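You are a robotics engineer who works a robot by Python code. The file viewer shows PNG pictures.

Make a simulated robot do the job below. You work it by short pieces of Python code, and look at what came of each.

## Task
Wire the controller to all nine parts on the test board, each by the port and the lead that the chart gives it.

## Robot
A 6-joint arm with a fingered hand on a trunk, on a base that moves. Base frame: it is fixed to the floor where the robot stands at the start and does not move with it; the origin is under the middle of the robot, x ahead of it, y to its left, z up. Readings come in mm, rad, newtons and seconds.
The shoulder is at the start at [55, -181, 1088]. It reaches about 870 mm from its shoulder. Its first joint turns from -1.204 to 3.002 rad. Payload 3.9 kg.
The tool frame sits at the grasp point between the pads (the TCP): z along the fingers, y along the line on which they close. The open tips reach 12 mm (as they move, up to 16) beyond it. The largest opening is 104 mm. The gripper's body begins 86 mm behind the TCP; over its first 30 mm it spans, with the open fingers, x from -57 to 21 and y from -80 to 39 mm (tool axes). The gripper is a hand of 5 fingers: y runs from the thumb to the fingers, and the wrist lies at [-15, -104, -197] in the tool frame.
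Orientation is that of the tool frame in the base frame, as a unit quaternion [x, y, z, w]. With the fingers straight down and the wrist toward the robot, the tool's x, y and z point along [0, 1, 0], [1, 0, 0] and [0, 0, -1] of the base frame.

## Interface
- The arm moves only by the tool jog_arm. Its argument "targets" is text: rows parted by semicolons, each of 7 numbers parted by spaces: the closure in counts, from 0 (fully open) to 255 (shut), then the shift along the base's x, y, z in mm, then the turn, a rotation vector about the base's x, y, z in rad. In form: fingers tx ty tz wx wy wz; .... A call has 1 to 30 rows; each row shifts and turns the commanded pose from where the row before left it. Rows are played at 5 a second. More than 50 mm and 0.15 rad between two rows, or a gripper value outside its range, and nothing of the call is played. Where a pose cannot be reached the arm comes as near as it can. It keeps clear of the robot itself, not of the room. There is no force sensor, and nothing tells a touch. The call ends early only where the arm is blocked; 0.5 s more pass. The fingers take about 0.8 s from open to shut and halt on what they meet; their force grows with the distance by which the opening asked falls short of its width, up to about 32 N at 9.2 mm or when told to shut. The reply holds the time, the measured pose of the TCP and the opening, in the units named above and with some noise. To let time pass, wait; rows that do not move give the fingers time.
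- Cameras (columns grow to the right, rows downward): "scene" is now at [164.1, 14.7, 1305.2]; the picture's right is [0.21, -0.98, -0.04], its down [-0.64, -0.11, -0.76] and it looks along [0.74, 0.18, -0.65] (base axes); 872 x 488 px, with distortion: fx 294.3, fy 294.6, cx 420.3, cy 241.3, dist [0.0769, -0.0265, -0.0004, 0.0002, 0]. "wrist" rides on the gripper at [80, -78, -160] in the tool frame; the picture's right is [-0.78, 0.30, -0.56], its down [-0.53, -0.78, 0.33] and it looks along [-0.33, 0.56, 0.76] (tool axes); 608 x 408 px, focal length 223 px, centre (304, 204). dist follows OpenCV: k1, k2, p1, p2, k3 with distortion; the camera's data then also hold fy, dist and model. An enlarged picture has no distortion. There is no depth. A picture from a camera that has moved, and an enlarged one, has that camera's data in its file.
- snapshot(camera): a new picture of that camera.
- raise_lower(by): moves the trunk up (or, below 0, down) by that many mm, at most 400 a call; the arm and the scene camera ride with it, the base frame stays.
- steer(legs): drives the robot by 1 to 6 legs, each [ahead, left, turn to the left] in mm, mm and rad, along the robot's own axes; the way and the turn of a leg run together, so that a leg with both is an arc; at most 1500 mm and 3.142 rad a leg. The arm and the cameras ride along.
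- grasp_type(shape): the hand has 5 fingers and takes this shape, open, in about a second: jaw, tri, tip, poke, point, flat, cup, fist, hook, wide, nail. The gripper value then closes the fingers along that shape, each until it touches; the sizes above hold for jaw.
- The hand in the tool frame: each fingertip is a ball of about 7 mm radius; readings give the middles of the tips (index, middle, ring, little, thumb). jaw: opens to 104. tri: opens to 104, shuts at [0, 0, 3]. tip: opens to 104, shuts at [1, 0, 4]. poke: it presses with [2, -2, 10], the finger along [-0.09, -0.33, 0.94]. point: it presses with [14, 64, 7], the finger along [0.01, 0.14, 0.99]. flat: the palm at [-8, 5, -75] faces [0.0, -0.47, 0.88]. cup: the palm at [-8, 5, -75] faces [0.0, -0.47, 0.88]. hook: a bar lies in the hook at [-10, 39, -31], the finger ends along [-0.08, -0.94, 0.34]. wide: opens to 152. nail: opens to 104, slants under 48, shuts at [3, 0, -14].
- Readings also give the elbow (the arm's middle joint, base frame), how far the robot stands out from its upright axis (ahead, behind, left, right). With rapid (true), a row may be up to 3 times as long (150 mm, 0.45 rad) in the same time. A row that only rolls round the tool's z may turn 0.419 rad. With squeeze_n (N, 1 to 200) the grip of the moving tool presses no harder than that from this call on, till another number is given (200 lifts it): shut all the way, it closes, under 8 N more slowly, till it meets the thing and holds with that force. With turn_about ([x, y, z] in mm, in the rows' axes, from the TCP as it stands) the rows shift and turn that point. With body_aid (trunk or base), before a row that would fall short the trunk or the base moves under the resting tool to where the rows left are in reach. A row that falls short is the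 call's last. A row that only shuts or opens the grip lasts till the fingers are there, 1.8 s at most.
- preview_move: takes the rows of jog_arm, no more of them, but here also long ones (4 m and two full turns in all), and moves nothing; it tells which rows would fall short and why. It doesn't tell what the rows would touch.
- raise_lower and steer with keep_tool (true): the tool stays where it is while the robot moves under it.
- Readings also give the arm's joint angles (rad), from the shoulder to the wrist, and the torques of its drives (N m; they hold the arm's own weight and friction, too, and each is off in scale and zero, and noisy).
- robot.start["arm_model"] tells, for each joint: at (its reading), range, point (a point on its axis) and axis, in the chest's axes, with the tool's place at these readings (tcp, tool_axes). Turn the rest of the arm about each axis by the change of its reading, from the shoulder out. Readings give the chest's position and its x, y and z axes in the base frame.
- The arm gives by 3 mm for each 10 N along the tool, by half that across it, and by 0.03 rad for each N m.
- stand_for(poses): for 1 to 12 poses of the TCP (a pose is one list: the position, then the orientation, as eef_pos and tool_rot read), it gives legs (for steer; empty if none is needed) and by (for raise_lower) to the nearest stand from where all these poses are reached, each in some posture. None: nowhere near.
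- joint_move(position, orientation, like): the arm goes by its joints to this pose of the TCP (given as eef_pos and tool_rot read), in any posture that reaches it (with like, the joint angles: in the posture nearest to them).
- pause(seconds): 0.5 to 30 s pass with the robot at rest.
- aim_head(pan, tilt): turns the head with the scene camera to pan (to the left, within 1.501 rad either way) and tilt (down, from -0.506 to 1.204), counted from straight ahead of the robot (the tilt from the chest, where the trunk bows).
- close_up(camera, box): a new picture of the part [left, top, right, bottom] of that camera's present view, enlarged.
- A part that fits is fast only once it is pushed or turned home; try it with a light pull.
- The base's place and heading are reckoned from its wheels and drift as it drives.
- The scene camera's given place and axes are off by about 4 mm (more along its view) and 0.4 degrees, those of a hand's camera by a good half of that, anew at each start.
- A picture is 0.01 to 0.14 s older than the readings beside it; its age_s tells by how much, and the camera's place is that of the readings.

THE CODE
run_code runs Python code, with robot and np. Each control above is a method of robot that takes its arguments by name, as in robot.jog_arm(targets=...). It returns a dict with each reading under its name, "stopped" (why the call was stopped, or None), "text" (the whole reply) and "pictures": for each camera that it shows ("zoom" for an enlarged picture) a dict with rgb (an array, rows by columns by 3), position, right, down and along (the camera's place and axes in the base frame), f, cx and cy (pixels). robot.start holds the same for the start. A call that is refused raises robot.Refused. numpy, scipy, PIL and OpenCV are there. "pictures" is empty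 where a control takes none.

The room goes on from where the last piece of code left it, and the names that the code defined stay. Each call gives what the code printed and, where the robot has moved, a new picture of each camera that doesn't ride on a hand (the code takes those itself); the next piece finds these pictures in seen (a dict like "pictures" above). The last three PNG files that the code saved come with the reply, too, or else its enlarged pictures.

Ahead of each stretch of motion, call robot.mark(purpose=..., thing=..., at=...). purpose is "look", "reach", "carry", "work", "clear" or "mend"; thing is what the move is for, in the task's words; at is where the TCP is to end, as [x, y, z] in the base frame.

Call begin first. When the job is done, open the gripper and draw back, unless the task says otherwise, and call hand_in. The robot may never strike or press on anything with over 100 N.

Request:
begin()

```text
The code runs in /workdir/runs/start0.
time_s: 0.0
eef_pos: [255.7, -259.5, 1090.5]
tool_rot: [0.707, 0.707, 0.0, 0.0]
finger_gap: 103.9
shape: jaw
fingertips: [[5.2, 58.0, 2.2], [-10.5, 58.9, 4.4], [-27.9, 59.1, 0.5], [-44.1, 56.8, -19.6], [-0.8, -58.4, 2.2]]
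joint angles: [1.138, 1.738, 0.0, 2.368, -1.227, 1.677, -2.354]
joint torques: [3.2, 6.04, -0.07, -4.73, 0.14, -0.6, 0.04]
elbow: [26.5, -508.7, 1144.7]
trunk travel left (down, up): [-200.0, 257.0]
robot x, y, heading: [-2.7, -1.0, 0.0]
stands out: [332.0, 284.0, 284.0, 586.0]
chest position: [17.0, -2.7, 1094.5]
chest axes: [[0.985, 0.0006, -0.1723], [0.0, 1.0, 0.0035], [0.1723, -0.0034, 0.985]]
head pan, tilt: [0.213, 0.543]
at 0 s; pictures: scene
```

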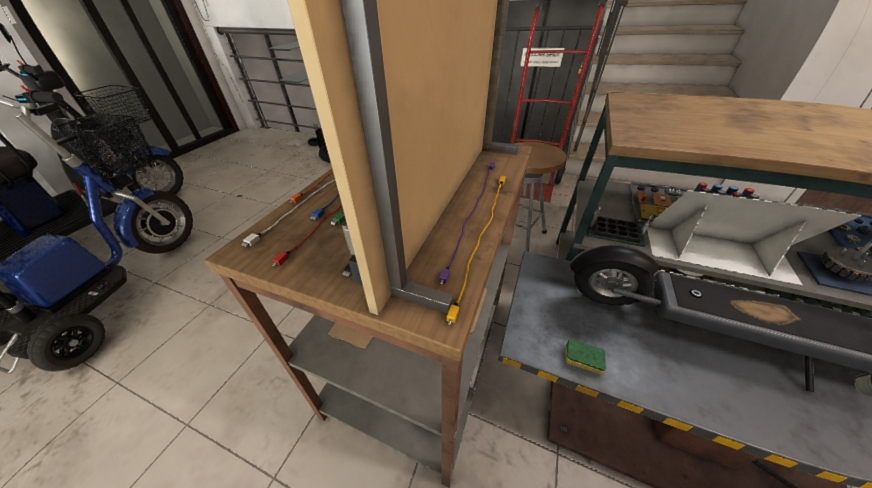

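```python
import json
s=robot.start
for k,v in s.items():
    if k!='pictures': print(k, ':', v)
p=s['pictures']['scene']
print({k:v for k,v in p.items() if k!='rgb'})
r=robot.close_up(camera='scene', box=[190,130,550,370])
print(r['text'])
```

```text
stopped : None
text : time_s: 0.0
eef_pos: [255.7, -259.5, 1090.5]
tool_rot: [0.707, 0.707, 0.0, 0.0]
finger_gap: 103.9
shape: jaw
fingertips: [[5.2, 58.0, 2.2], [-10.5, 58.9, 4.4], [-27.9, 59.1, 0.5], [-44.1, 56.8, -19.6], [-0.8, -58.4, 2.2]]
joint angles: [1.138, 1.738, 0.0, 2.368, -1.227, 1.677, -2.354]
joint torques: [3.2, 6.04, -0.07, -4.73, 0.14, -0.6, 0.04]
elbow: [26.5, -508.7, 1144.7]
trunk travel left (down, up): [-200.0, 257.0]
robot x, y, heading: [-2.7, -1.0, 0.0]
stands out: [332.0, 284.0, 284.0, 586.0]
chest position: [17.0, -2.7, 1094.5]
chest axes: [[0.985, 0.0006, -0.1723], [0.0, 1.0, 0.0035], [0.1723, -0.0034, 0.985]]
head pan, tilt: [0.213, 0.543]
time_s : 0.0
eef_pos : [255.7, -259.5, 1090.5]
tool_rot : [0.707, 0.707, 0.0, 0.0]
finger_gap : 103.9
shape : jaw
fingertips : [[5.2, 58.0, 2.2], [-10.5, 58.9, 4.4], [-27.9, 59.1, 0.5], [-44.1, 56.8, -19.6], [-0.8, -58.4, 2.2]]
joint angles : [1.138, 1.738, 0.0, 2.368, -1.227, 1.677, -2.354]
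joint torques : [3.2, 6.04, -0.07, -4.73, 0.14, -0.6, 0.04]
elbow : [26.5, -508.7, 1144.7]
trunk travel left (down, up) : [-200.0, 257.0]
robot x, y, heading : [-2.7, -1.0, 0.0]
stands out : [332.0, 284.0, 284.0, 586.0]
chest position : [17.0, -2.7, 1094.5]
chest axes : [[0.985, 0.0006, -0.1723], [0.0, 1.0, 0.0035], [0.1723, -0.0034, 0.985]]
head pan, tilt : [0.213, 0.543]
arm_model : {'at': [1.13865, 1.73922, 0.0, 2.36859, -1.22784, 1.67813, -2.35462], 'range': [[-1.15192, 2.96706], [-0.40143, 2.56563], [0.0, 0.0], [0.03491, 2.51327], [-2.86234, 2.86234], [-2.00713, 2.00713], [-3.00197, 3.00197]], 'point': [[39.2, -107.8, 1.4], [39.2, -177.5, 1.6], [24.0, -275.3, 8.9], [1.1, -503.5, 53.1], [45.8, -455.4, 130.4], [98.7, -266.2, 218.1], [138.9, -266.5, 180.5]], 'axis': [[-0.0006, -1.0, 0.0034], [-0.4184, -0.0029, -0.9083], [0.0, 0.0, 0.0], [-0.8953, 0.1696, 0.4119], [0.4015, 0.7074, 0.5816], [-0.4826, 0.7032, -0.5221], [0.7309, -0.0051, -0.6825]], 'slides': [False, False, False, False, False, False, False], 'tcp': [235.7, -252.5, 41.8], 'tool_axes': [[0.001, 1.0, -0.0064], [0.9849, 0.0002, 0.173], [0.173, -0.0064, -0.9849]]}
{'position': array([ 164.1,   14.7, 1305.2]), 'right': array([ 0.2081, -0.9773, -0.0398]), 'down': array([-0.6443, -0.1063, -0.7574]), 'along': array([ 0.7359,  0.1833, -0.6518]), 'f': 294.3, 'cx': 420.3, 'cy': 241.3, 'fy': 294.6, 'dist': array([ 0.0769, -0.0265, -0.0004,  0.0002,  0.    ]), 'model': 'radial', 'age_s': 0.044}
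2.06 times; it has an f, cx and cy of its own
at 0 s; pictures: 002_zoom.png
```

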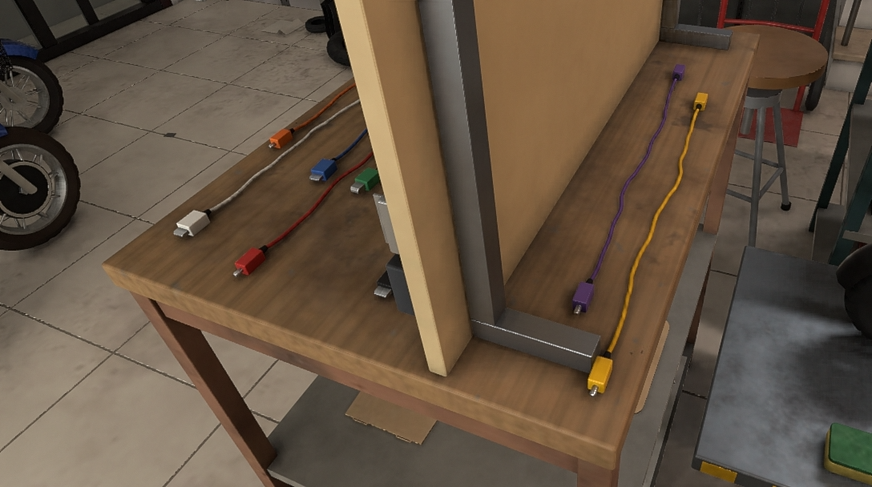

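```python
import cv2
from PIL import Image
from scipy.spatial.transform import Rotation as Rot
np.set_printoptions(precision=3, suppress=True, linewidth=150)
def ray(p,u,v):
    f=p['f']; fy=p.get('fy',f)
    if p.get('dist') is not None and np.any(np.array(p['dist'])!=0):
        K=np.array([[f,0,p['cx']],[0,fy,p['cy']],[0,0,1.]])
        x,y=cv2.undistortPointsIter(np.array([[[u,v]]],float),K,np.array(p['dist'],float),None,None,(3,100,1e-10))[0,0]
    else:
        x=(u-p['cx'])/f; y=(v-p['cy'])/fy
    d=np.array(p['along'])+x*np.array(p['right'])+y*np.array(p['down'])
    return np.array(p['position'],float), d/np.linalg.norm(d)
def onz(p,u,v,z):
    o,d=ray(p,u,v); return o+d*(z-o[2])/d[2]
def onplane(p,u,v,p0,n):
    o,d=ray(p,u,v); n=np.array(n,float); return o+d*((np.array(p0)-o)@n)/(d@n)
def proj(p,X):
    X=np.atleast_2d(np.array(X,float))-np.array(p['position'])
    z=X@np.array(p['along']); x=X@np.array(p['right'])/z; y=X@np.array(p['down'])/z
    if p.get('dist') is not None:
        k1,k2,p1,p2,k3=p['dist']; r2=x*x+y*y; g=1+k1*r2+k2*r2**2+k3*r2**3
        x,y=x*g+2*p1*x*y+p2*(r2+2*x*x), y*g+p1*(r2+2*y*y)+2*p2*x*y
    return np.stack([p['cx']+p['f']*x,p['cy']+p.get('fy',p['f'])*y],1).squeeze()
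def tri(obs):
    A=np.zeros((3,3));b=np.zeros(3);rs=[]
    for p,u,v in obs:
        o,d=ray(p,u,v);M=np.eye(3)-np.outer(d,d);A+=M;b+=M@o;rs.append((o,M))
    X=np.linalg.solve(A,b)
    return X,[np.linalg.norm(M@(X-o)) for o,M in rs]
P0=robot.start['pictures']['scene']
print('legs', onz(P0,323,419,0), onz(P0,446,485,0))
for z in (700,750,800,850,900):
    print(z,[onz(P0,u,v,z) for u,v in [(205,262),(461,351),(531,146),(378,314)]])
print('bench', [onz(P0,u,v,z) for z in (300,500,700) for u,v in [(500,357),(524,253)]])
```

```text
legs [514.714 539.006   0.   ] [412.588  31.744   0.   ]
700 [array([651.933, 793.508, 700.   ]), array([504.765,  21.479, 700.   ]), array([1610.846, -190.373,  700.   ]), array([562.77 , 230.668, 700.   ])]
750 [array([611.629, 729.165, 750.   ]), array([476.62 ,  20.919, 750.   ]), array([1491.32, -173.43,  750.  ]), array([529.833, 212.826, 750.   ])]
800 [array([571.326, 664.822, 800.   ]), array([448.475,  20.359, 800.   ]), array([1371.793, -156.488,  800.   ]), array([496.896, 194.983, 800.   ])]
850 [array([531.023, 600.479, 850.   ]), array([420.331,  19.799, 850.   ]), array([1252.267, -139.545,  850.   ]), array([463.959, 177.14 , 850.   ])]
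900 [array([490.719, 536.136, 900.   ]), array([392.186,  19.239, 900.   ]), array([1132.741, -122.602,  900.   ]), array([431.022, 159.297, 900.   ])]
bench [array([ 734.508, -109.88 ,  300.   ]), array([1295.941, -219.553,  300.   ]), array([621.017, -85.093, 500.   ]), array([1070.744, -172.945,  500.   ]), array([507.525, -60.306, 700.   ]), array([ 845.547, -126.337,  700.   ])]
at 0 s; pictures: none, as the robot has not moved
```

```python
for u,v in [(165,250),(70,368),(165,195),(240,130),(325,160),(0,375)]:
    print((u,v),onz(P0,u,v,0))
robot.mark(purpose='look',thing='floor in front of the test board')
r=robot.aim_head(pan=1.1,tilt=0.6)
print(r['text'])
```

```text
(165, 250) [1272.753 2043.505    0.   ]
(70, 368) [ 503.288 1785.43     0.   ]
(165, 195) [1870.383 2636.868    0.   ]
(240, 130) [3319.728 3001.955    0.   ]
(325, 160) [2712.228 1597.347    0.   ]
(0, 375) [ 405.145 2088.737    0.   ]
time_s: 1.6
eef_pos: [255.8, -259.8, 1090.5]
tool_rot: [0.707, 0.707, 0.0, 0.0]
finger_gap: 103.9
shape: jaw
fingertips: [[5.2, 58.0, 2.2], [-10.5, 58.9, 4.4], [-27.9, 59.1, 0.5], [-44.1, 56.8, -19.6], [-0.8, -58.4, 2.2]]
joint angles: [1.141, 1.73, 0.0, 2.367, -1.23, 1.686, -2.353]
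joint torques: [3.18, 5.98, -0.08, -4.3, 0.16, -0.58, 0.0]
elbow: [28.2, -508.3, 1143.7]
trunk travel left (down, up): [-200.0, 257.0]
robot x, y, heading: [-2.7, -1.0, 0.0]
stands out: [333.0, 284.0, 284.0, 586.0]
chest position: [17.0, -2.7, 1094.5]
chest axes: [[0.985, 0.0006, -0.1723], [0.0, 1.0, 0.0035], [0.1723, -0.0034, 0.985]]
head pan, tilt: [1.098, 0.602]
at 2 s; pictures: scene
```

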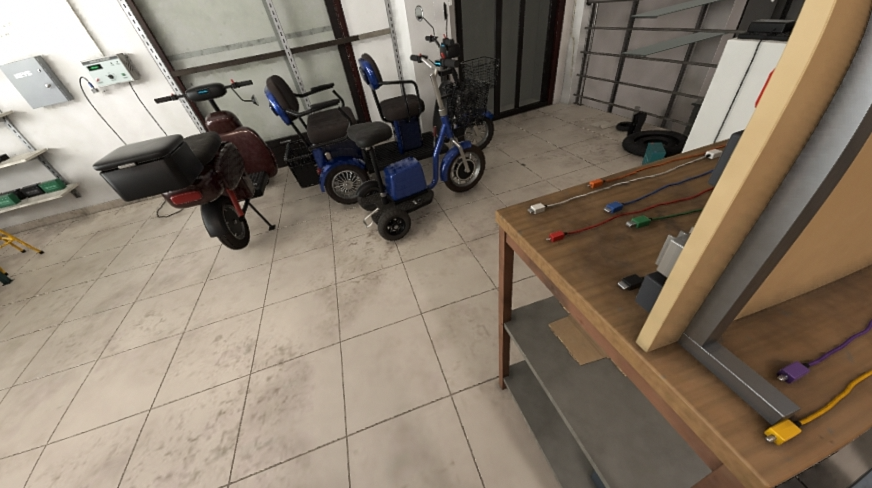

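```python
P1=seen['scene']
print({k:v for k,v in P1.items() if k!='rgb'})
print(tri([(P0,205,262),(P1,497,211)]), tri([(P0,378,314),(P1,646,352)]), tri([(P0,452,314),(P1,783,433)]))
print('leg',onz(P1,503,389,0), 'scooter',onz(P1,392,240,0),onz(P1,236,249,0),onz(P1,465,192,0))
def leg_between(a,b):
    th=(b[2]-a[2]+np.pi)%(2*np.pi)-np.pi
    c,s=np.cos(a[2]),np.sin(a[2]); d=np.array([[c,s],[-s,c]])@(np.array(b[:2])-np.array(a[:2]))
    if abs(th)<1e-6: return [d[0],d[1],0.]
    V=np.array([[np.sin(th),-(1-np.cos(th))],[1-np.cos(th),np.sin(th)]])/th
    v=np.linalg.solve(V,d); return [v[0],v[1],th]
def leg_path(a,l,n=30):
    out=[]
    for t in np.linspace(0,1,n):
        th=l[2]*t
        V=np.eye(2) if abs(th)<1e-9 else np.array([[np.sin(th),-(1-np.cos(th))],[1-np.cos(th),np.sin(th)]])/th
        d=V@np.array(l[:2])*t; c,s=np.cos(a[2]),np.sin(a[2])
        out.append([a[0]+c*d[0]-s*d[1],a[1]+s*d[0]+c*d[1],a[2]+th])
    return np.array(out)
C0=np.array([506,562.]); ex=np.array([0.982,-0.189]); en=np.array([0.189,0.982])
def tdist(p):
    a=(p[:2]-C0)@ex; b=(p[:2]-C0)@en
    return np.hypot(max(-a,a-800,0),max(b,-560-b,0))
goal=list(C0+ex*450+en*470)+[np.arctan2(-en[1],-en[0])]
mid=[20,760,-0.25]
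a=[-2.7,-1,0]
l1=leg_between(a,mid); l2=leg_between(mid,goal)
print(goal,l1,l2)
pp=np.vstack([leg_path(a,l1,8),leg_path(mid,l2,12)])
for q in pp: print(q,round(tdist(q)))
```

```text
{'position': array([ 115.6,   75. , 1308.5]), 'right': array([ 0.877, -0.455, -0.155]), 'down': array([-0.396, -0.501, -0.769]), 'along': array([ 0.272,  0.736, -0.62 ]), 'f': 294.3, 'cx': 420.3, 'cy': 241.3, 'fy': 294.6, 'dist': array([ 0.077, -0.026, -0.   ,  0.   ,  0.   ]), 'model': 'radial', 'age_s': 0.034}
(array([504.878, 557.96 , 886.118]), [np.float64(2.743612687198042), np.float64(2.743612687198016)]) (array([449.417, 169.307, 872.561]), [np.float64(0.3104978684403163), np.float64(0.3104978684403221)]) (array([457.624,  40.48 , 893.597]), [np.float64(0.21389615560078593), np.float64(0.21389615560080874)])
leg [517.175 534.119   0.   ] scooter [ 528.785 1776.733    0.   ] [-541.948 2480.668    0.   ] [1312.826 1983.315    0.   ]
[np.float64(1036.73), np.float64(938.49), np.float64(-1.7609356892299688)] [np.float64(-72.54335250560251), np.float64(759.8698234905994), -0.25] [np.float64(434.06267407383064), np.float64(1051.3463364464112), np.float64(-1.5109356892299688)]
[-2.7 -1.   0. ] 403
[-11.123 107.715  -0.036] 422
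[-15.659 216.661  -0.071] 447
[-16.301 325.7    -0.107] 468
[-13.05  434.692  -0.143] 486
[ -5.909 543.498  -0.179] 499
[  5.112 651.981  -0.214] 509
[ 20.   760.    -0.25] 525
[ 20.   760.    -0.25] 525
[ 87.366 838.34   -0.387] 502
[164.824 906.717  -0.525] 485
[250.915 963.845  -0.662] 476
[ 344.018 1008.646   -0.799] 475
[ 442.378 1040.277   -0.937] 483
[ 544.143 1058.142   -1.074] 498
[ 647.396 1061.905   -1.212] 518
[ 750.191 1051.494   -1.349] 527
[ 850.593 1027.106   -1.486] 522
[946.709 989.2    -1.624] 503
[1036.73   938.49    -1.761] 470
at 2 s; pictures: none, as the robot has not moved
```

```python
robot.mark(purpose='look',thing='chart and test board')
r=robot.steer(legs=[[float(x) for x in l1],[float(x) for x in l2]])
print(r['text'])
r=robot.aim_head(pan=0.0,tilt=0.12)
print(r['text'])
```

```text
time_s: 11.6
eef_pos: [756.0, 740.7, 1091.1]
tool_rot: [0.996, -0.084, 0.001, 0.0]
finger_gap: 103.9
shape: jaw
fingertips: [[5.2, 58.0, 2.2], [-10.5, 58.9, 4.4], [-27.9, 59.1, 0.5], [-44.1, 56.8, -19.6], [-0.8, -58.4, 2.2]]
joint angles: [1.141, 1.731, 0.0, 2.368, -1.23, 1.686, -2.353]
joint torques: [3.04, 5.62, -0.24, -4.48, 0.12, -0.55, 0.05]
elbow: [551.0, 1007.9, 1142.3]
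trunk travel left (down, up): [-200.0, 257.0]
robot x, y, heading: [1054.9, 951.2, -1.739]
stands out: [332.0, 311.0, 284.0, 586.0]
chest position: [1049.5, 934.8, 1093.6]
chest axes: [[-0.1653, -0.9711, -0.1722], [0.9857, -0.1684, 0.0033], [-0.0322, -0.1692, 0.9851]]
head pan, tilt: [1.098, 0.602]
cut short: leg 2
time_s: 13.3
eef_pos: [755.8, 740.6, 1091.0]
tool_rot: [0.996, -0.084, 0.001, 0.0]
finger_gap: 103.9
shape: jaw
fingertips: [[5.2, 58.0, 2.2], [-10.5, 58.9, 4.4], [-27.9, 59.1, 0.5], [-44.1, 56.8, -19.6], [-0.8, -58.4, 2.2]]
joint angles: [1.141, 1.73, 0.0, 2.367, -1.23, 1.686, -2.353]
joint torques: [3.22, 5.89, 0.14, -4.62, 0.17, -0.56, 0.01]
elbow: [551.0, 1007.9, 1142.3]
trunk travel left (down, up): [-200.0, 257.0]
robot x, y, heading: [1054.9, 951.3, -1.739]
stands out: [333.0, 311.0, 284.0, 586.0]
chest position: [1049.2, 934.7, 1093.6]
chest axes: [[-0.1652, -0.9711, -0.1723], [0.9857, -0.1684, 0.0035], [-0.0324, -0.1693, 0.985]]
head pan, tilt: [0.002, 0.12]
at 13 s; pictures: scene
```

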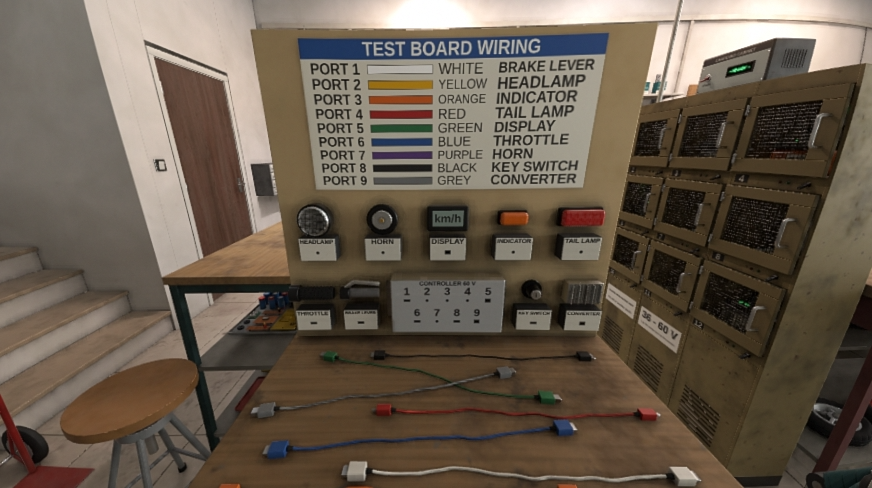

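```python
P2=seen['scene']
Z={}
Z['chart']=robot.close_up(camera='scene', box=[280,20,630,200])['pictures']['zoom']
Z['parts']=robot.close_up(camera='scene', box=[275,190,625,350])['pictures']['zoom']
Z['ctrl']=robot.close_up(camera='scene', box=[378,262,518,342])['pictures']['zoom']
```

```text
at 13 s; pictures: 008_zoom.png, 009_zoom.png, 010_zoom.png
```

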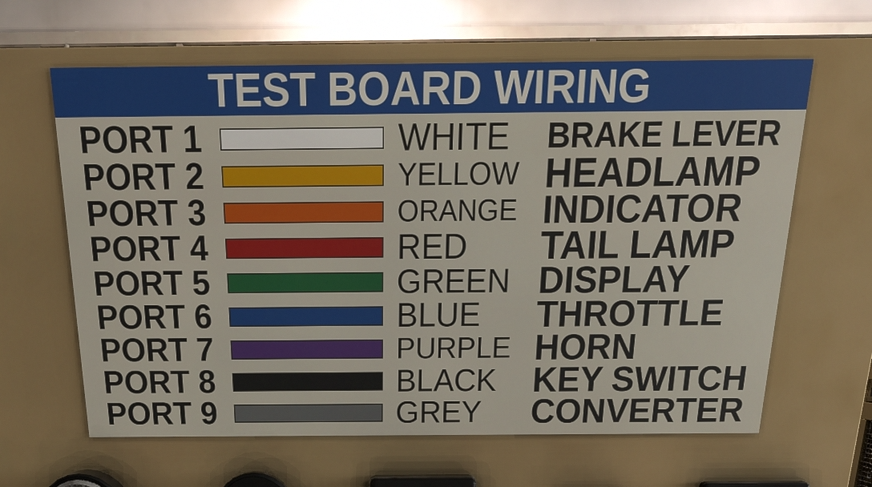

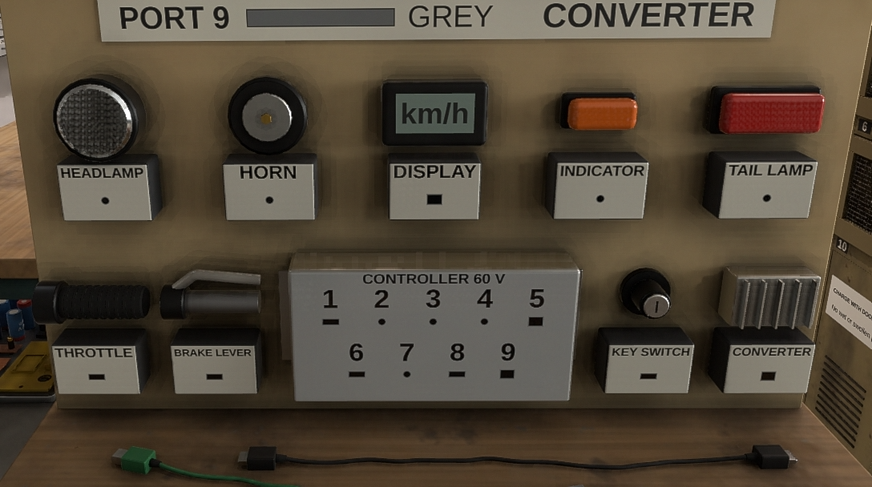

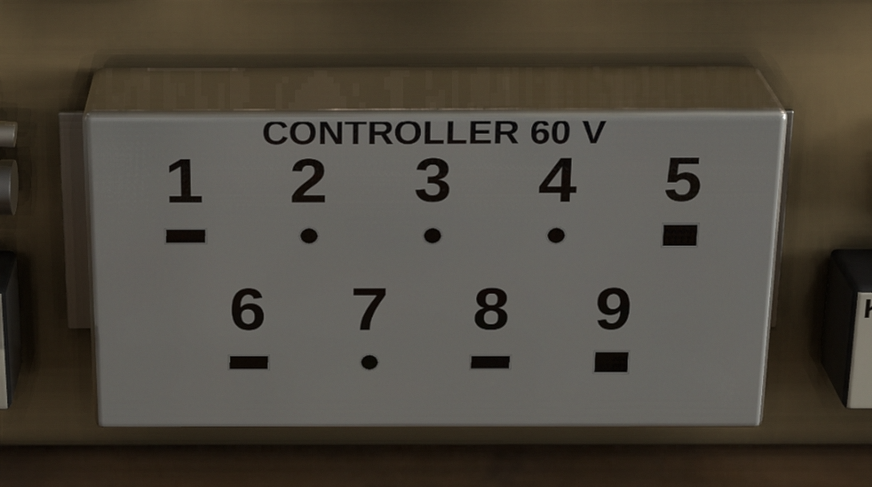

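```python
robot.mark(purpose='look',thing='leads on the table')
r=robot.aim_head(pan=0.0,tilt=0.5)
P3=robot.snapshot(camera='scene')['pictures']['scene']
print({k:v for k,v in P3.items() if k!='rgb'})
print({k:v for k,v in P2.items() if k!='rgb'})
W0=robot.snapshot(camera='wrist')['pictures']['wrist']
print({k:v for k,v in W0.items() if k!='rgb'})
Image.fromarray(W0['rgb']).save('w0.png')
```

```text
{'position': array([1022.7,  785.5, 1308.6]), 'right': array([-0.986,  0.168, -0.004]), 'down': array([ 0.107,  0.613, -0.783]), 'along': array([-0.129, -0.772, -0.622]), 'f': 294.3, 'cx': 420.3, 'cy': 241.3, 'fy': 294.6, 'dist': array([ 0.077, -0.026, -0.   ,  0.   ,  0.   ]), 'model': 'radial', 'age_s': 0.039}
{'position': array([1021.3,  778. , 1343.4]), 'right': array([-0.986,  0.168, -0.004]), 'down': array([ 0.052,  0.284, -0.957]), 'along': array([-0.159, -0.944, -0.289]), 'f': 294.3, 'cx': 420.3, 'cy': 241.3, 'fy': 294.6, 'dist': array([ 0.077, -0.026, -0.   ,  0.   ,  0.   ]), 'model': 'radial', 'age_s': 0.022}
{'position': array([ 848.6,  803.2, 1251.8]), 'right': array([-0.815, -0.161,  0.557]), 'down': array([-0.397,  0.855, -0.334]), 'along': array([-0.422, -0.493, -0.76 ]), 'f': 223.2, 'cx': 304.0, 'cy': 204.0, 'age_s': 0.023}
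at 15 s; pictures: scene, w0.png
```

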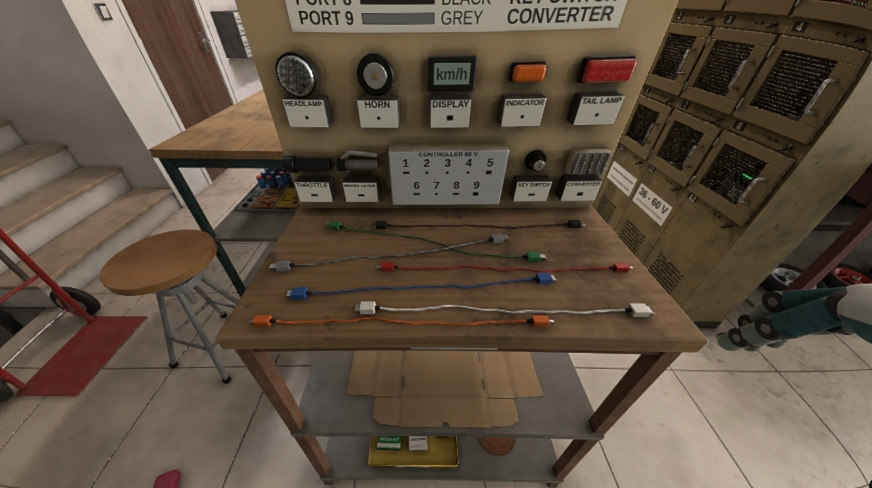

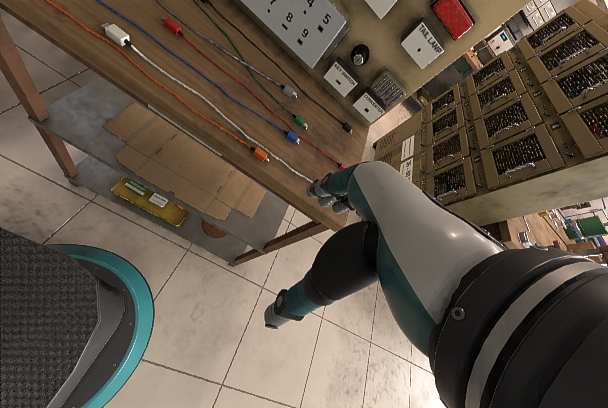

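```python
Z['L']=robot.close_up(camera='scene', box=[235,210,435,335])['pictures']['zoom']
Z['R']=robot.close_up(camera='scene', box=[470,210,670,335])['pictures']['zoom']
Z['B']=robot.close_up(camera='scene', box=[270,40,650,230])['pictures']['zoom']
for k in 'LRB': print({a:v for a,v in Z[k].items() if a!='rgb'},Z[k]['rgb'].shape)
```

```text
{'position': array([1022.7,  785.5, 1308.6]), 'right': array([-0.986,  0.168, -0.004]), 'down': array([ 0.107,  0.613, -0.783]), 'along': array([-0.129, -0.772, -0.622]), 'f': 1155.3, 'cx': 761.8, 'cy': 122.4, 'age_s': 0.039} (487, 872, 3)
{'position': array([1022.7,  785.5, 1308.6]), 'right': array([-0.986,  0.168, -0.004]), 'down': array([ 0.107,  0.613, -0.783]), 'along': array([-0.129, -0.772, -0.622]), 'f': 1156.9, 'cx': -132.9, 'cy': 122.6, 'age_s': 0.039} (487, 872, 3)
{'position': array([1022.7,  785.5, 1308.6]), 'right': array([-0.986,  0.168, -0.004]), 'down': array([ 0.107,  0.613, -0.783]), 'along': array([-0.129, -0.772, -0.622]), 'f': 694.5, 'cx': 348.4, 'cy': 486.6, 'age_s': 0.039} (487, 872, 3)
at 15 s; pictures: 015_zoom.png, 016_zoom.png, 017_zoom.png
```

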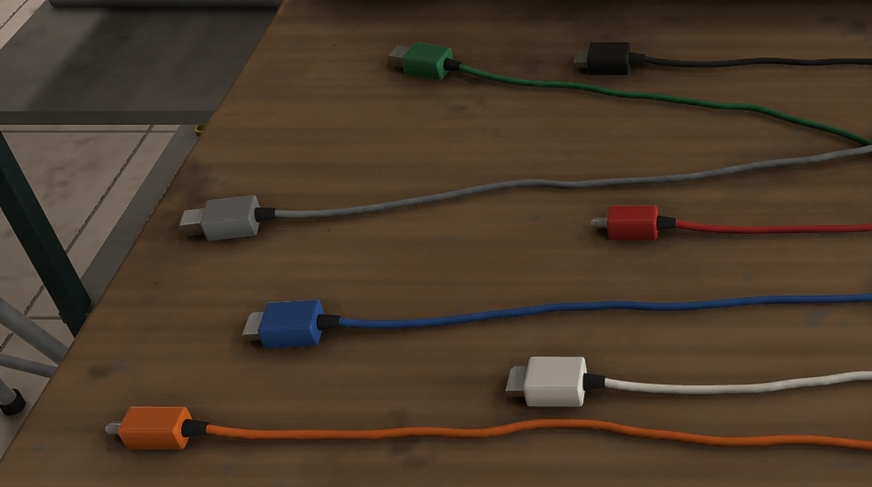

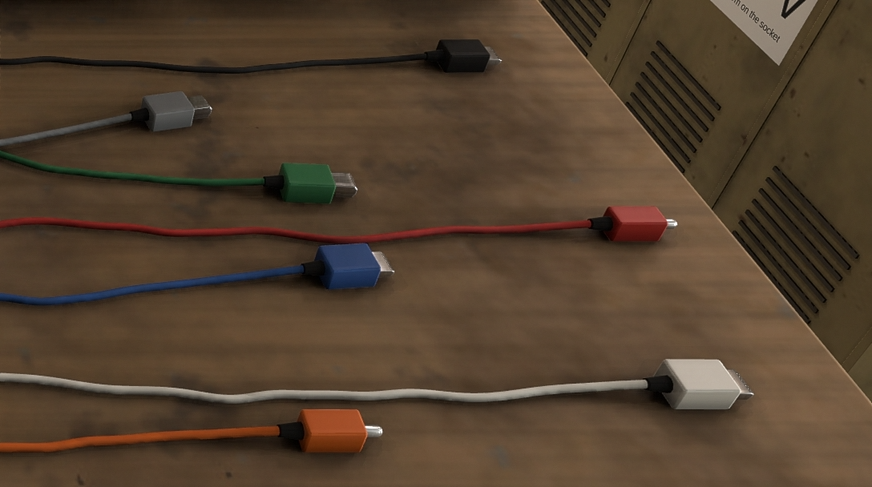

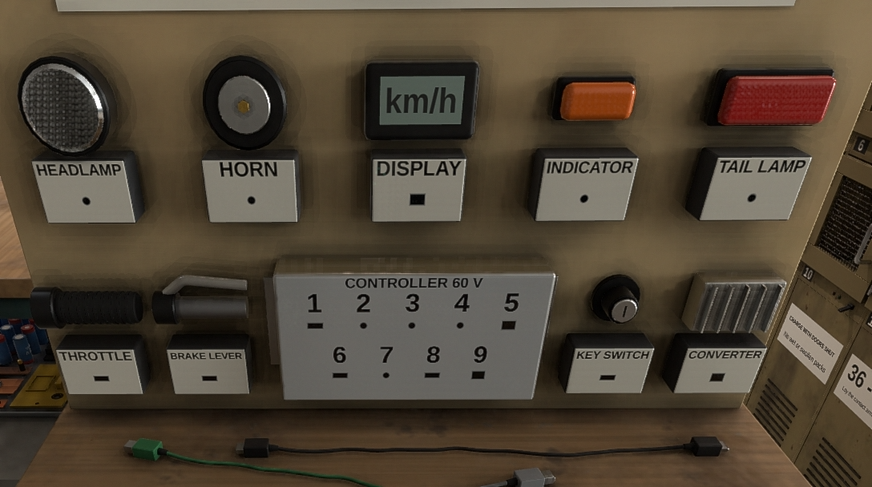

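```python
Z['w1']=robot.close_up(camera='wrist', box=[240,0,450,140])['pictures']['zoom']
Z['w2']=robot.close_up(camera='wrist', box=[90,0,300,170])['pictures']['zoom']
Z['w3']=robot.close_up(camera='wrist', box=[230,70,380,180])['pictures']['zoom']
for k in ['w1','w2','w3']: print({a:v for a,v in Z[k].items() if a!='rgb'},Z[k]['rgb'].shape)
```

```text
{'position': array([ 848.6,  803.2, 1251.8]), 'right': array([-0.815, -0.161,  0.557]), 'down': array([-0.397,  0.855, -0.334]), 'along': array([-0.422, -0.493, -0.76 ]), 'f': 646.4, 'cx': 185.3, 'cy': 590.6, 'age_s': 0.023} (408, 608, 3)
{'position': array([ 848.6,  803.2, 1251.8]), 'right': array([-0.815, -0.161,  0.557]), 'down': array([-0.397,  0.855, -0.334]), 'along': array([-0.422, -0.493, -0.76 ]), 'f': 535.8, 'cx': 565.6, 'cy': 489.6, 'age_s': 0.023} (408, 608, 3)
{'position': array([ 848.6,  803.2, 1251.8]), 'right': array([-0.815, -0.161,  0.557]), 'down': array([-0.397,  0.855, -0.334]), 'along': array([-0.422, -0.493, -0.76 ]), 'f': 828.0, 'cx': 300.3, 'cy': 497.0, 'age_s': 0.023} (408, 608, 3)
at 15 s; pictures: 018_zoom.png, 019_zoom.png, 020_zoom.png
```

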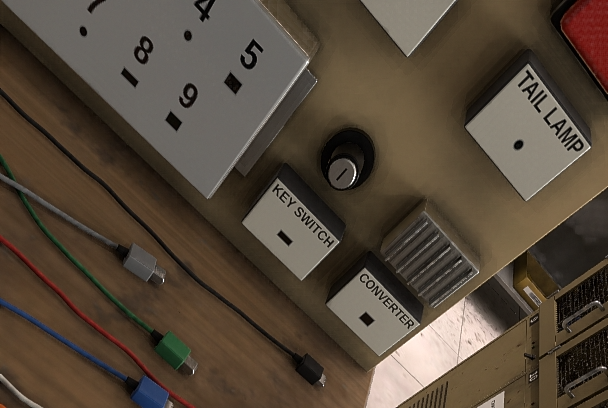

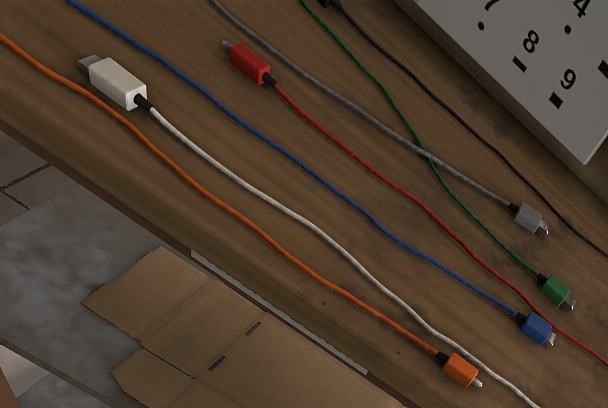

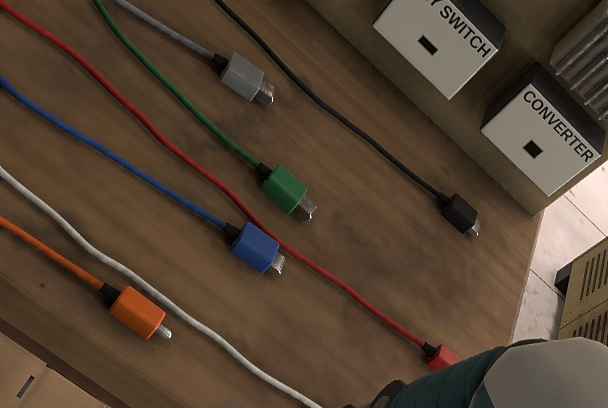

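```python
def blob(p,u,v,r=9,dark=True):
    g=p['rgb'].astype(float).mean(2)
    u0,v0=int(round(u)),int(round(v))
    a=g[max(v0-r,0):v0+r+1,max(u0-r,0):u0+r+1]
    bg=np.median(np.r_[a[0],a[-1],a[:,0],a[:,-1]]); mn=np.percentile(a,2)
    w=np.clip((bg-a)/(bg-mn),0,1); w[w<0.3]=0
    from scipy import ndimage as ndi
    lab,n=ndi.label(w>0)
    yy,xx=np.mgrid[:a.shape[0],:a.shape[1]]
    cy_,cx_=v0-max(v0-r,0),u0-max(u0-r,0)
    d=(yy-cy_)**2+(xx-cx_)**2; d=np.where(lab>0,d,1e9); l=lab.flat[np.argmin(d)]
    w=w*(lab==l)
    return (xx*w).sum()/w.sum()+max(u0-r,0),(yy*w).sum()/w.sum()+max(v0-r,0)
SB={'head':(86,201),'horn':(251,200),'disp':(417,199),'ind':(584,198),'tail':(751,198),'thr':(101,378),'brake':(209,378),'key':(607,377),'conv':(716,377),
 'p1':(315,326),'p2':(363,326),'p3':(412,326),'p4':(460,326),'p5':(508,325),'p6':(340,375),'p7':(386,375),'p8':(432,375),'p9':(478,375)}
SBc={k:blob(Z['B'],*v,r=11) for k,v in SB.items()}
SW={'p7':(83,31),'p8':(129,77),'p9':(174,121),'p4':(188,35),'p5':(233,83),'key':(285,239),'conv':(367,319),'tail':(518,145)}
T={}
for k,v in SW.items():
    c=blob(Z['w1'],*v,r=13)
    X,e=tri([(Z['B'],*SBc[k]),(Z['w1'],*c)]); T[k]=X; print(k,X,np.round(e,2))
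# cord boot ends
for n,a,b in [('whiteL',('L',604,382),('w2',150,107)),('redL',('L',675,223),('w2',276,86)),('orangeR',('R',280,431),('w3',103,289)),('blueR',('R',304,268),('w3',225,229)),('greenR',('R',264,182),('w3',257,165)),('greyR',('R',132,118),('w3',214,58)),('blackR',('R',425,57),('w3',440,196))]:
    print(n,tri([(Z[a[0]],a[1],a[2]),(Z[b[0]],b[1],b[2])]))
```

```text
p7 [876.643 156.177 949.455] [2.78 2.78]
p8 [829.549 166.122 950.296] [2.79 2.79]
p9 [782.441 175.069 950.756] [2.62 2.62]
p4 [ 806.162  170.723 1006.518] [2.55 2.55]
p5 [ 759.276  180.274 1007.229] [2.56 2.56]
key [643.504 190.06  942.449] [2.59 2.59]
conv [530.383 211.5   943.335] [2.55 2.55]
tail [ 559.506  208.416 1125.717] [2.18 2.18]
whiteL (array([1037.371,  433.389,  887.025]), [np.float64(3.579074749091526), np.float64(3.57907474909147)])
redL (array([993.331, 329.572, 882.979]), [np.float64(3.2654316165832578), np.float64(3.2654316165831503)])
orangeR (array([791.774, 504.246, 886.904]), [np.float64(2.5239679969066127), np.float64(2.523967996906591)])
blueR (array([735.425, 412.945, 886.084]), [np.float64(2.015445808544631), np.float64(2.015445808544723)])
greenR (array([728.368, 349.779, 889.318]), [np.float64(2.8236316790893077), np.float64(2.8236316790892864)])
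greyR (array([777.966, 278.782, 886.339]), [np.float64(3.3581370129113925), np.float64(3.35813701291148)])
blackR (array([572.735, 250.314, 885.592]), [np.float64(3.3130494535375816), np.float64(3.3130494535374684)])
at 15 s; pictures: none, as the robot has not moved
```

```python
robot.mark(purpose='reach',thing='plug of the first lead')
r=robot.grasp_type(shape='tip')
print(r['text'])
W1=robot.snapshot(camera='wrist')['pictures']['wrist']
Image.fromarray(W1['rgb']).resize((1216,816),Image.LANCZOS).save('w0.png')
z=robot.close_up(camera='scene', box=[660,220,872,400])['pictures']['zoom']
Image.fromarray(z['rgb']).save('s0.png')
```

```text
time_s: 15.4
eef_pos: [755.8, 740.6, 1091.1]
tool_rot: [0.996, -0.084, 0.001, 0.0]
finger_gap: 103.9
shape: tip
fingertips: [[0.1, 58.3, 1.8], [-8.7, -2.7, -45.1], [-24.9, -7.6, -53.3], [-37.5, -9.4, -57.1], [-0.8, -58.4, 2.2]]
joint angles: [1.141, 1.731, 0.0, 2.368, -1.23, 1.686, -2.353]
joint torques: [3.14, 6.16, -0.28, -4.85, 0.13, -0.59, 0.04]
elbow: [551.0, 1007.9, 1142.3]
trunk travel left (down, up): [-200.0, 257.0]
robot x, y, heading: [1054.9, 951.3, -1.739]
stands out: [324.0, 311.0, 284.0, 586.0]
chest position: [1049.2, 934.8, 1093.6]
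chest axes: [[-0.1653, -0.9711, -0.1723], [0.9857, -0.1684, 0.0035], [-0.0324, -0.1693, 0.985]]
head pan, tilt: [0.0, 0.497]
at 15 s; pictures: scene, w0.png, s0.png
```

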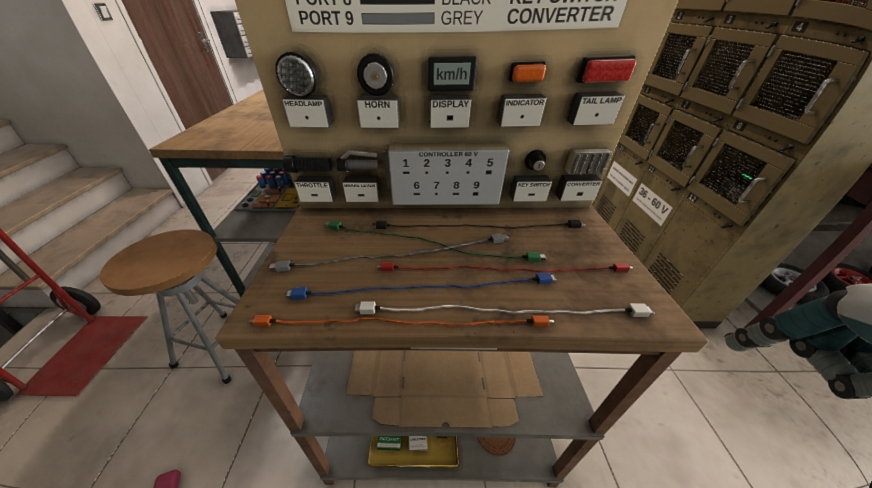

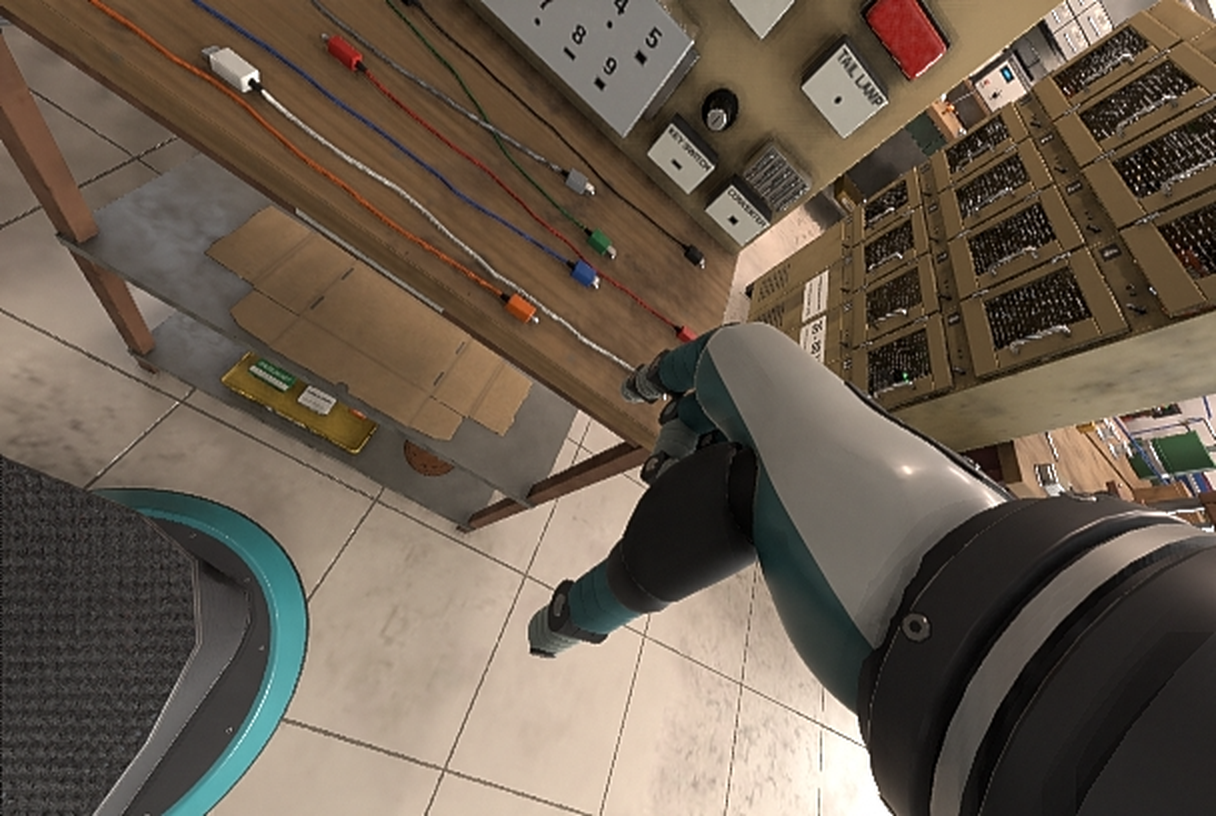

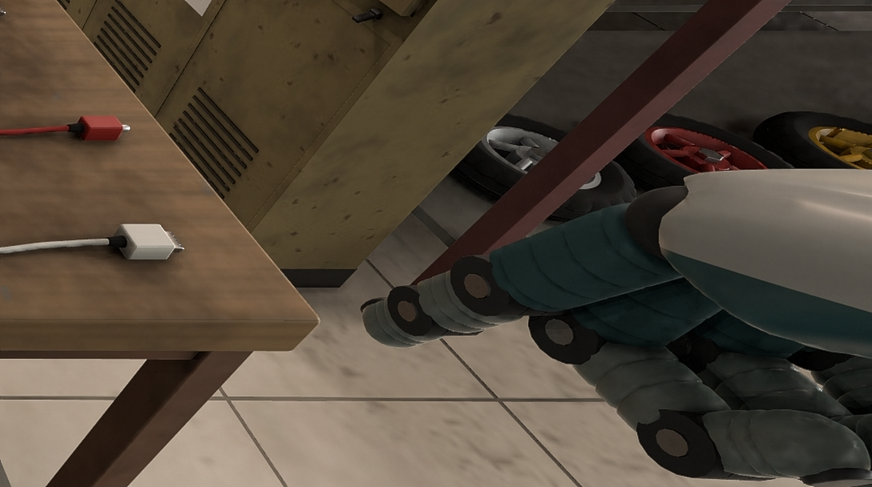

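```python
from scipy.optimize import least_squares
AM=robot.start['arm_model']
JI=[0,1,3,4,5,6]
q0=np.array(AM['at'])[JI]; QR=np.array(AM['range'])[JI]
JP=np.array(AM['point'])[JI]; JA=np.array(AM['axis'])[JI]; JA/=np.linalg.norm(JA,axis=1)[:,None]
TCP0=np.array(AM['tcp']); TA0=Rot.from_matrix(np.array(AM['tool_axes']).T).as_matrix()
def rodr(a,t):
    K=np.array([[0,-a[2],a[1]],[a[2],0,-a[0]],[-a[1],a[0],0]]); return np.eye(3)+np.sin(t)*K+(1-np.cos(t))*K@K
def fk(q,full=False):
    R=np.eye(3);t=np.zeros(3);pts=[];axs=[]
    for i in range(6):
        pts.append(R@JP[i]+t);axs.append(R@JA[i])
        Ri=rodr(JA[i],q[i]-q0[i]); t=t+R@(JP[i]-Ri@JP[i]); R=R@Ri
    if full: return R@TCP0+t,R@TA0,np.array(pts),np.array(axs)
    return R@TCP0+t,R@TA0
def chest(r): return np.array(r['chest position'],float),Rot.from_matrix(np.array(r['chest axes']).T).as_matrix()
def ik(p,R,ch,qi,it=60,lim=True):
    pc=ch[1].T@(np.array(p)-ch[0]);Rc=ch[1].T@R;q=np.array(qi,float)
    for _ in range(it):
        a,B,pts,axs=fk(q,True)
        e=np.r_[pc-a,200*Rot.from_matrix(Rc@B.T).as_rotvec()]
        if np.linalg.norm(e)<0.05: break
        J=np.vstack([np.cross(axs,a-pts).T,200*axs.T])
        dq=J.T@np.linalg.solve(J@J.T+25*np.eye(6),e); m=np.abs(dq).max()
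        if m>0.4: dq*=0.4/m
        q=q+dq
        if lim: q=np.clip(q,QR[:,0],QR[:,1])
    return q,np.linalg.norm(e)
def margin(q): return np.minimum(q-QR[:,0],QR[:,1]-q).min()
def allik(p,R,ch,n=24):
    rng=np.random.default_rng(0);S=[]
    for i in range(n):
        q,e=ik(p,R,ch,rng.uniform(QR[:,0],QR[:,1]))
        if e<0.5 and not any(np.abs(q-s).max()<0.05 for s in S): S.append(q)
    return S
st=r; ch=chest(st); q=np.array(st['joint angles'])[JI]
a,B,pts,axs=fk(q,True); print(ch[0]+ch[1]@a, st['eef_pos']); print('j7 axis in tool',B.T@axs[5],'wrist',B.T@(pts[4]-a),B.T@(pts[5]-a))
# board frame: u right, w into the board, h up from the table
UP=np.array([0,0,1.]); EU=np.array([-0.9805,0.1965,0]); EW=np.cross(UP,EU); O=np.array([853.1,161.1,879.])
def b2w(u,w,h): return O+u*EU+w*EW+h*UP
def w2b(X): X=np.array(X)-O; return np.array([X@EU,X@EW,X[2]])
print(EW)
for k,v in T.items(): print(k,w2b(v))
for k in SBc:
    X=onplane(Z['B'],*SBc[k],b2w(0,0 if k[0]=='p' else 13,0),EW); print(k,w2b(X))
PL={'greenL':('L',391,55,461,66),'blackL':('L',575,60,644,60),'greyL':('L',181,220,275,213),'redL':('L',592,223,675,223),'blueL':('L',244,325,340,321),'whiteL':('L',508,380,604,382),'orangeL':('L',106,429,207,428),
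'blackR':('R',499,57,425,57),'greyR':('R',210,106,132,118),'greenR':('R',356,185,264,182),'redR':('R',677,223,590,224),'blueR':('R',392,265,304,268),'whiteR':('R',750,386,647,384),'orangeR':('R',383,431,280,431)}
for k,(z,a1,b1,a2,b2) in PL.items():
    t=w2b(onz(Z[z],a1,b1,886));b=w2b(onz(Z[z],a2,b2,886)); print(k,t,b,round(np.linalg.norm(t-b),1))
print('table',[w2b(onz(P3,u,v,879)) for u,v in [(216,341),(706,343),(299,209),(595,207)]])
print('robot',w2b([1054.9,951.3,879]))
```

```text
[ 759.795  741.435 1092.956] [755.8, 740.6, 1091.1]
j7 axis in tool [-0.     0.602  0.799] wrist [ -14.953 -104.436 -197.251] [ -14.976  -71.347 -153.262]
[-0.197 -0.981  0.   ]
p7 [-24.051   0.201  70.455]
p8 [24.079 -0.296 71.296]
p9 [72.026  0.188 71.756]
p4 [ 47.914  -0.212 127.518]
p5 [ 95.762  -0.364 128.229]
key [211.2    12.79   63.449]
conv [326.328  13.997  64.335]
tail [297.167  11.297 246.717]
head [-306.063   13.     238.616]
horn [-153.015   13.     240.031]
disp [ -1.307  13.    241.446]
ind [148.764  13.    242.744]
tail [297.456  13.    244.127]
thr [-334.257   13.      52.242]
brake [-215.504   13.      53.893]
key [210.943  13.     60.498]
conv [325.517  13.     62.131]
p1 [-97.497  -0.    122.734]
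p2 [-49.076   0.    123.458]
p3 [ -0.796  -0.    124.048]
p4 [ 47.364  -0.    124.714]
p5 [ 95.308   0.    125.346]
p6 [-73.02    0.     66.672]
p7 [-24.749   0.     67.489]
p8 [23.496 -0.    68.048]
p9 [71.49   0.    68.969]
greenL [-298.634  -50.616    7.   ] [-251.241  -61.459    7.   ] 48.6
blackL [-180.634  -53.25     7.   ] [-137.024  -52.195    7.   ] 43.6
greyL [-367.857 -204.973    7.   ] [-319.613 -198.283    7.   ] 48.7
redL [-148.314 -201.693    7.   ] [-104.278 -200.57     7.   ] 44.1
blueL [-306.116 -277.106    7.   ] [-260.499 -273.361    7.   ] 45.8
whiteL [-171.829 -306.911    7.   ] [-127.525 -306.893    7.   ] 44.3
orangeL [-344.154 -338.661    7.   ] [-299.648 -336.942    7.   ] 44.5
blackR [335.468 -37.378   7.   ] [288.978 -38.501   7.   ] 46.5
greyR [143.445 -92.695   7.   ] [  95.213 -105.469    7.   ] 49.9
greenR [ 209.041 -162.086    7.   ] [ 159.262 -160.854    7.   ] 49.8
redR [ 368.862 -188.246    7.   ] [ 322.782 -190.186    7.   ] 46.1
blueR [ 208.885 -223.223    7.   ] [ 163.774 -226.5      7.   ] 45.2
whiteR [ 346.411 -296.332    7.   ] [ 300.282 -296.412    7.   ] 46.1
orangeR [ 171.985 -325.633    7.   ] [ 126.865 -326.836    7.   ] 45.1
table [array([-382.7  , -371.187,    0.   ]), array([ 396.21 , -351.177,    0.   ]), array([-391.52 ,   26.501,    0.   ]), array([399.883,  53.179,   0.   ])]
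robot [ -42.591 -814.445    0.   ]
at 15 s; pictures: none, as the robot has not moved
```

```python
def Rgrasp(psi,alpha,rev=False):
    # psi: plug heading in the board frame, 0 = into the board, + = to the left
    a=np.cos(psi)*EW-np.sin(psi)*EU
    z=a*np.sin(alpha)-UP*np.cos(alpha); x=a*np.cos(alpha)+UP*np.sin(alpha)
    if rev: x=-x
    return np.stack([x,np.cross(z,x),z],1)
CH0=chest(robot.start)
def ch_at(u,w,psi=0,dz=0):
    a=np.cos(psi)*EW-np.sin(psi)*EU; l=np.cross(UP,a); Rb=np.stack([a,l,UP],1)
    p=b2w(u,w,-879)
    return p+Rb@np.array([19.7,-1.7,1094.5+dz]),Rb@CH0[1]
D=np.pi/180
def show(name,P,R,ch):
    S=allik(P,R,ch,12)
    S.sort(key=lambda q:-margin(q))
    out=[]
    for q in S[:3]:
        a,B,pts,axs=fk(q,True); el=w2b(ch[0]+ch[1]@pts[2])
        out.append(str(np.round(q,2))+' el'+str(np.round(el).astype(int)))
    print(name,' | '.join(out))
for (u,w,dz) in [(-150,-690,0),(-150,-690,200)]:
    ch=ch_at(u,w,0,dz); print('stand',u,w,dz)
    for n,(a,b,c) in {'thr':(-330,0,60),'head':(-303,0,242),'p7':(-24,-15,68),'conv':(326,0,60),'tail':(300,0,242)}.items():
        show(n,b2w(a,b,c),Rgrasp(0,38*D),ch)
    for n,(a,b) in {'blackL':(-160,-53),'greyL':(-345,-200),'orangeL':(-322,-338),'whiteL':(-150,-307)}.items():
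        show(n,b2w(a,b,10),Rgrasp(90*D,38*D),ch)
    for n,(a,b) in {'R1':(150,-330),'R2':(150,-200),'R3':(-100,-250),'R4':(340,-200)}.items():
        show(n,b2w(a,b,10),Rgrasp(-90*D,38*D),ch)
```

```text
stand -150 -690 0
thr 
head 
p7 [ 0.97 -0.34  1.69  2.13  1.74 -1.75] el[ -82 -387   14]
conv [ 1.04  0.33  1.29 -0.33 -1.47  1.53] el[ 136 -373   31]
tail [ 1.48  0.25  1.14 -0.44 -1.68  1.36] el[ 110 -314  154]
blackL [ 0.86 -0.01  1.53 -2.63  1.47 -2.76] el[  27 -399  -27] | [ 0.85 -0.34  1.68  0.17 -1.6   0.42] el[ -82 -413  -14]
greyL 
orangeL 
whiteL [ 0.34  0.06  2.5  -2.56  1.83 -2.49] el[  50 -548 -111]
R1 
R2 
R3 
R4 
stand -150 -690 200
thr 
head 
p7 
conv [ 0.79  0.29  1.03 -0.42 -1.03  1.81] el[ 122 -423  169]
tail [ 1.    0.27  1.33 -0.38 -1.47  1.56] el[ 119 -377  216]
blackL [ 0.62 -0.26  1.39  0.29 -1.12  0.22] el[ -57 -468  134]
greyL 
orangeL 
whiteL [-0.14  0.03  2.11 -2.54  1.1  -2.98] el[  39 -705   86]
R1 
R2 
R3 
R4
at 15 s; pictures: none, as the robot has not moved
```

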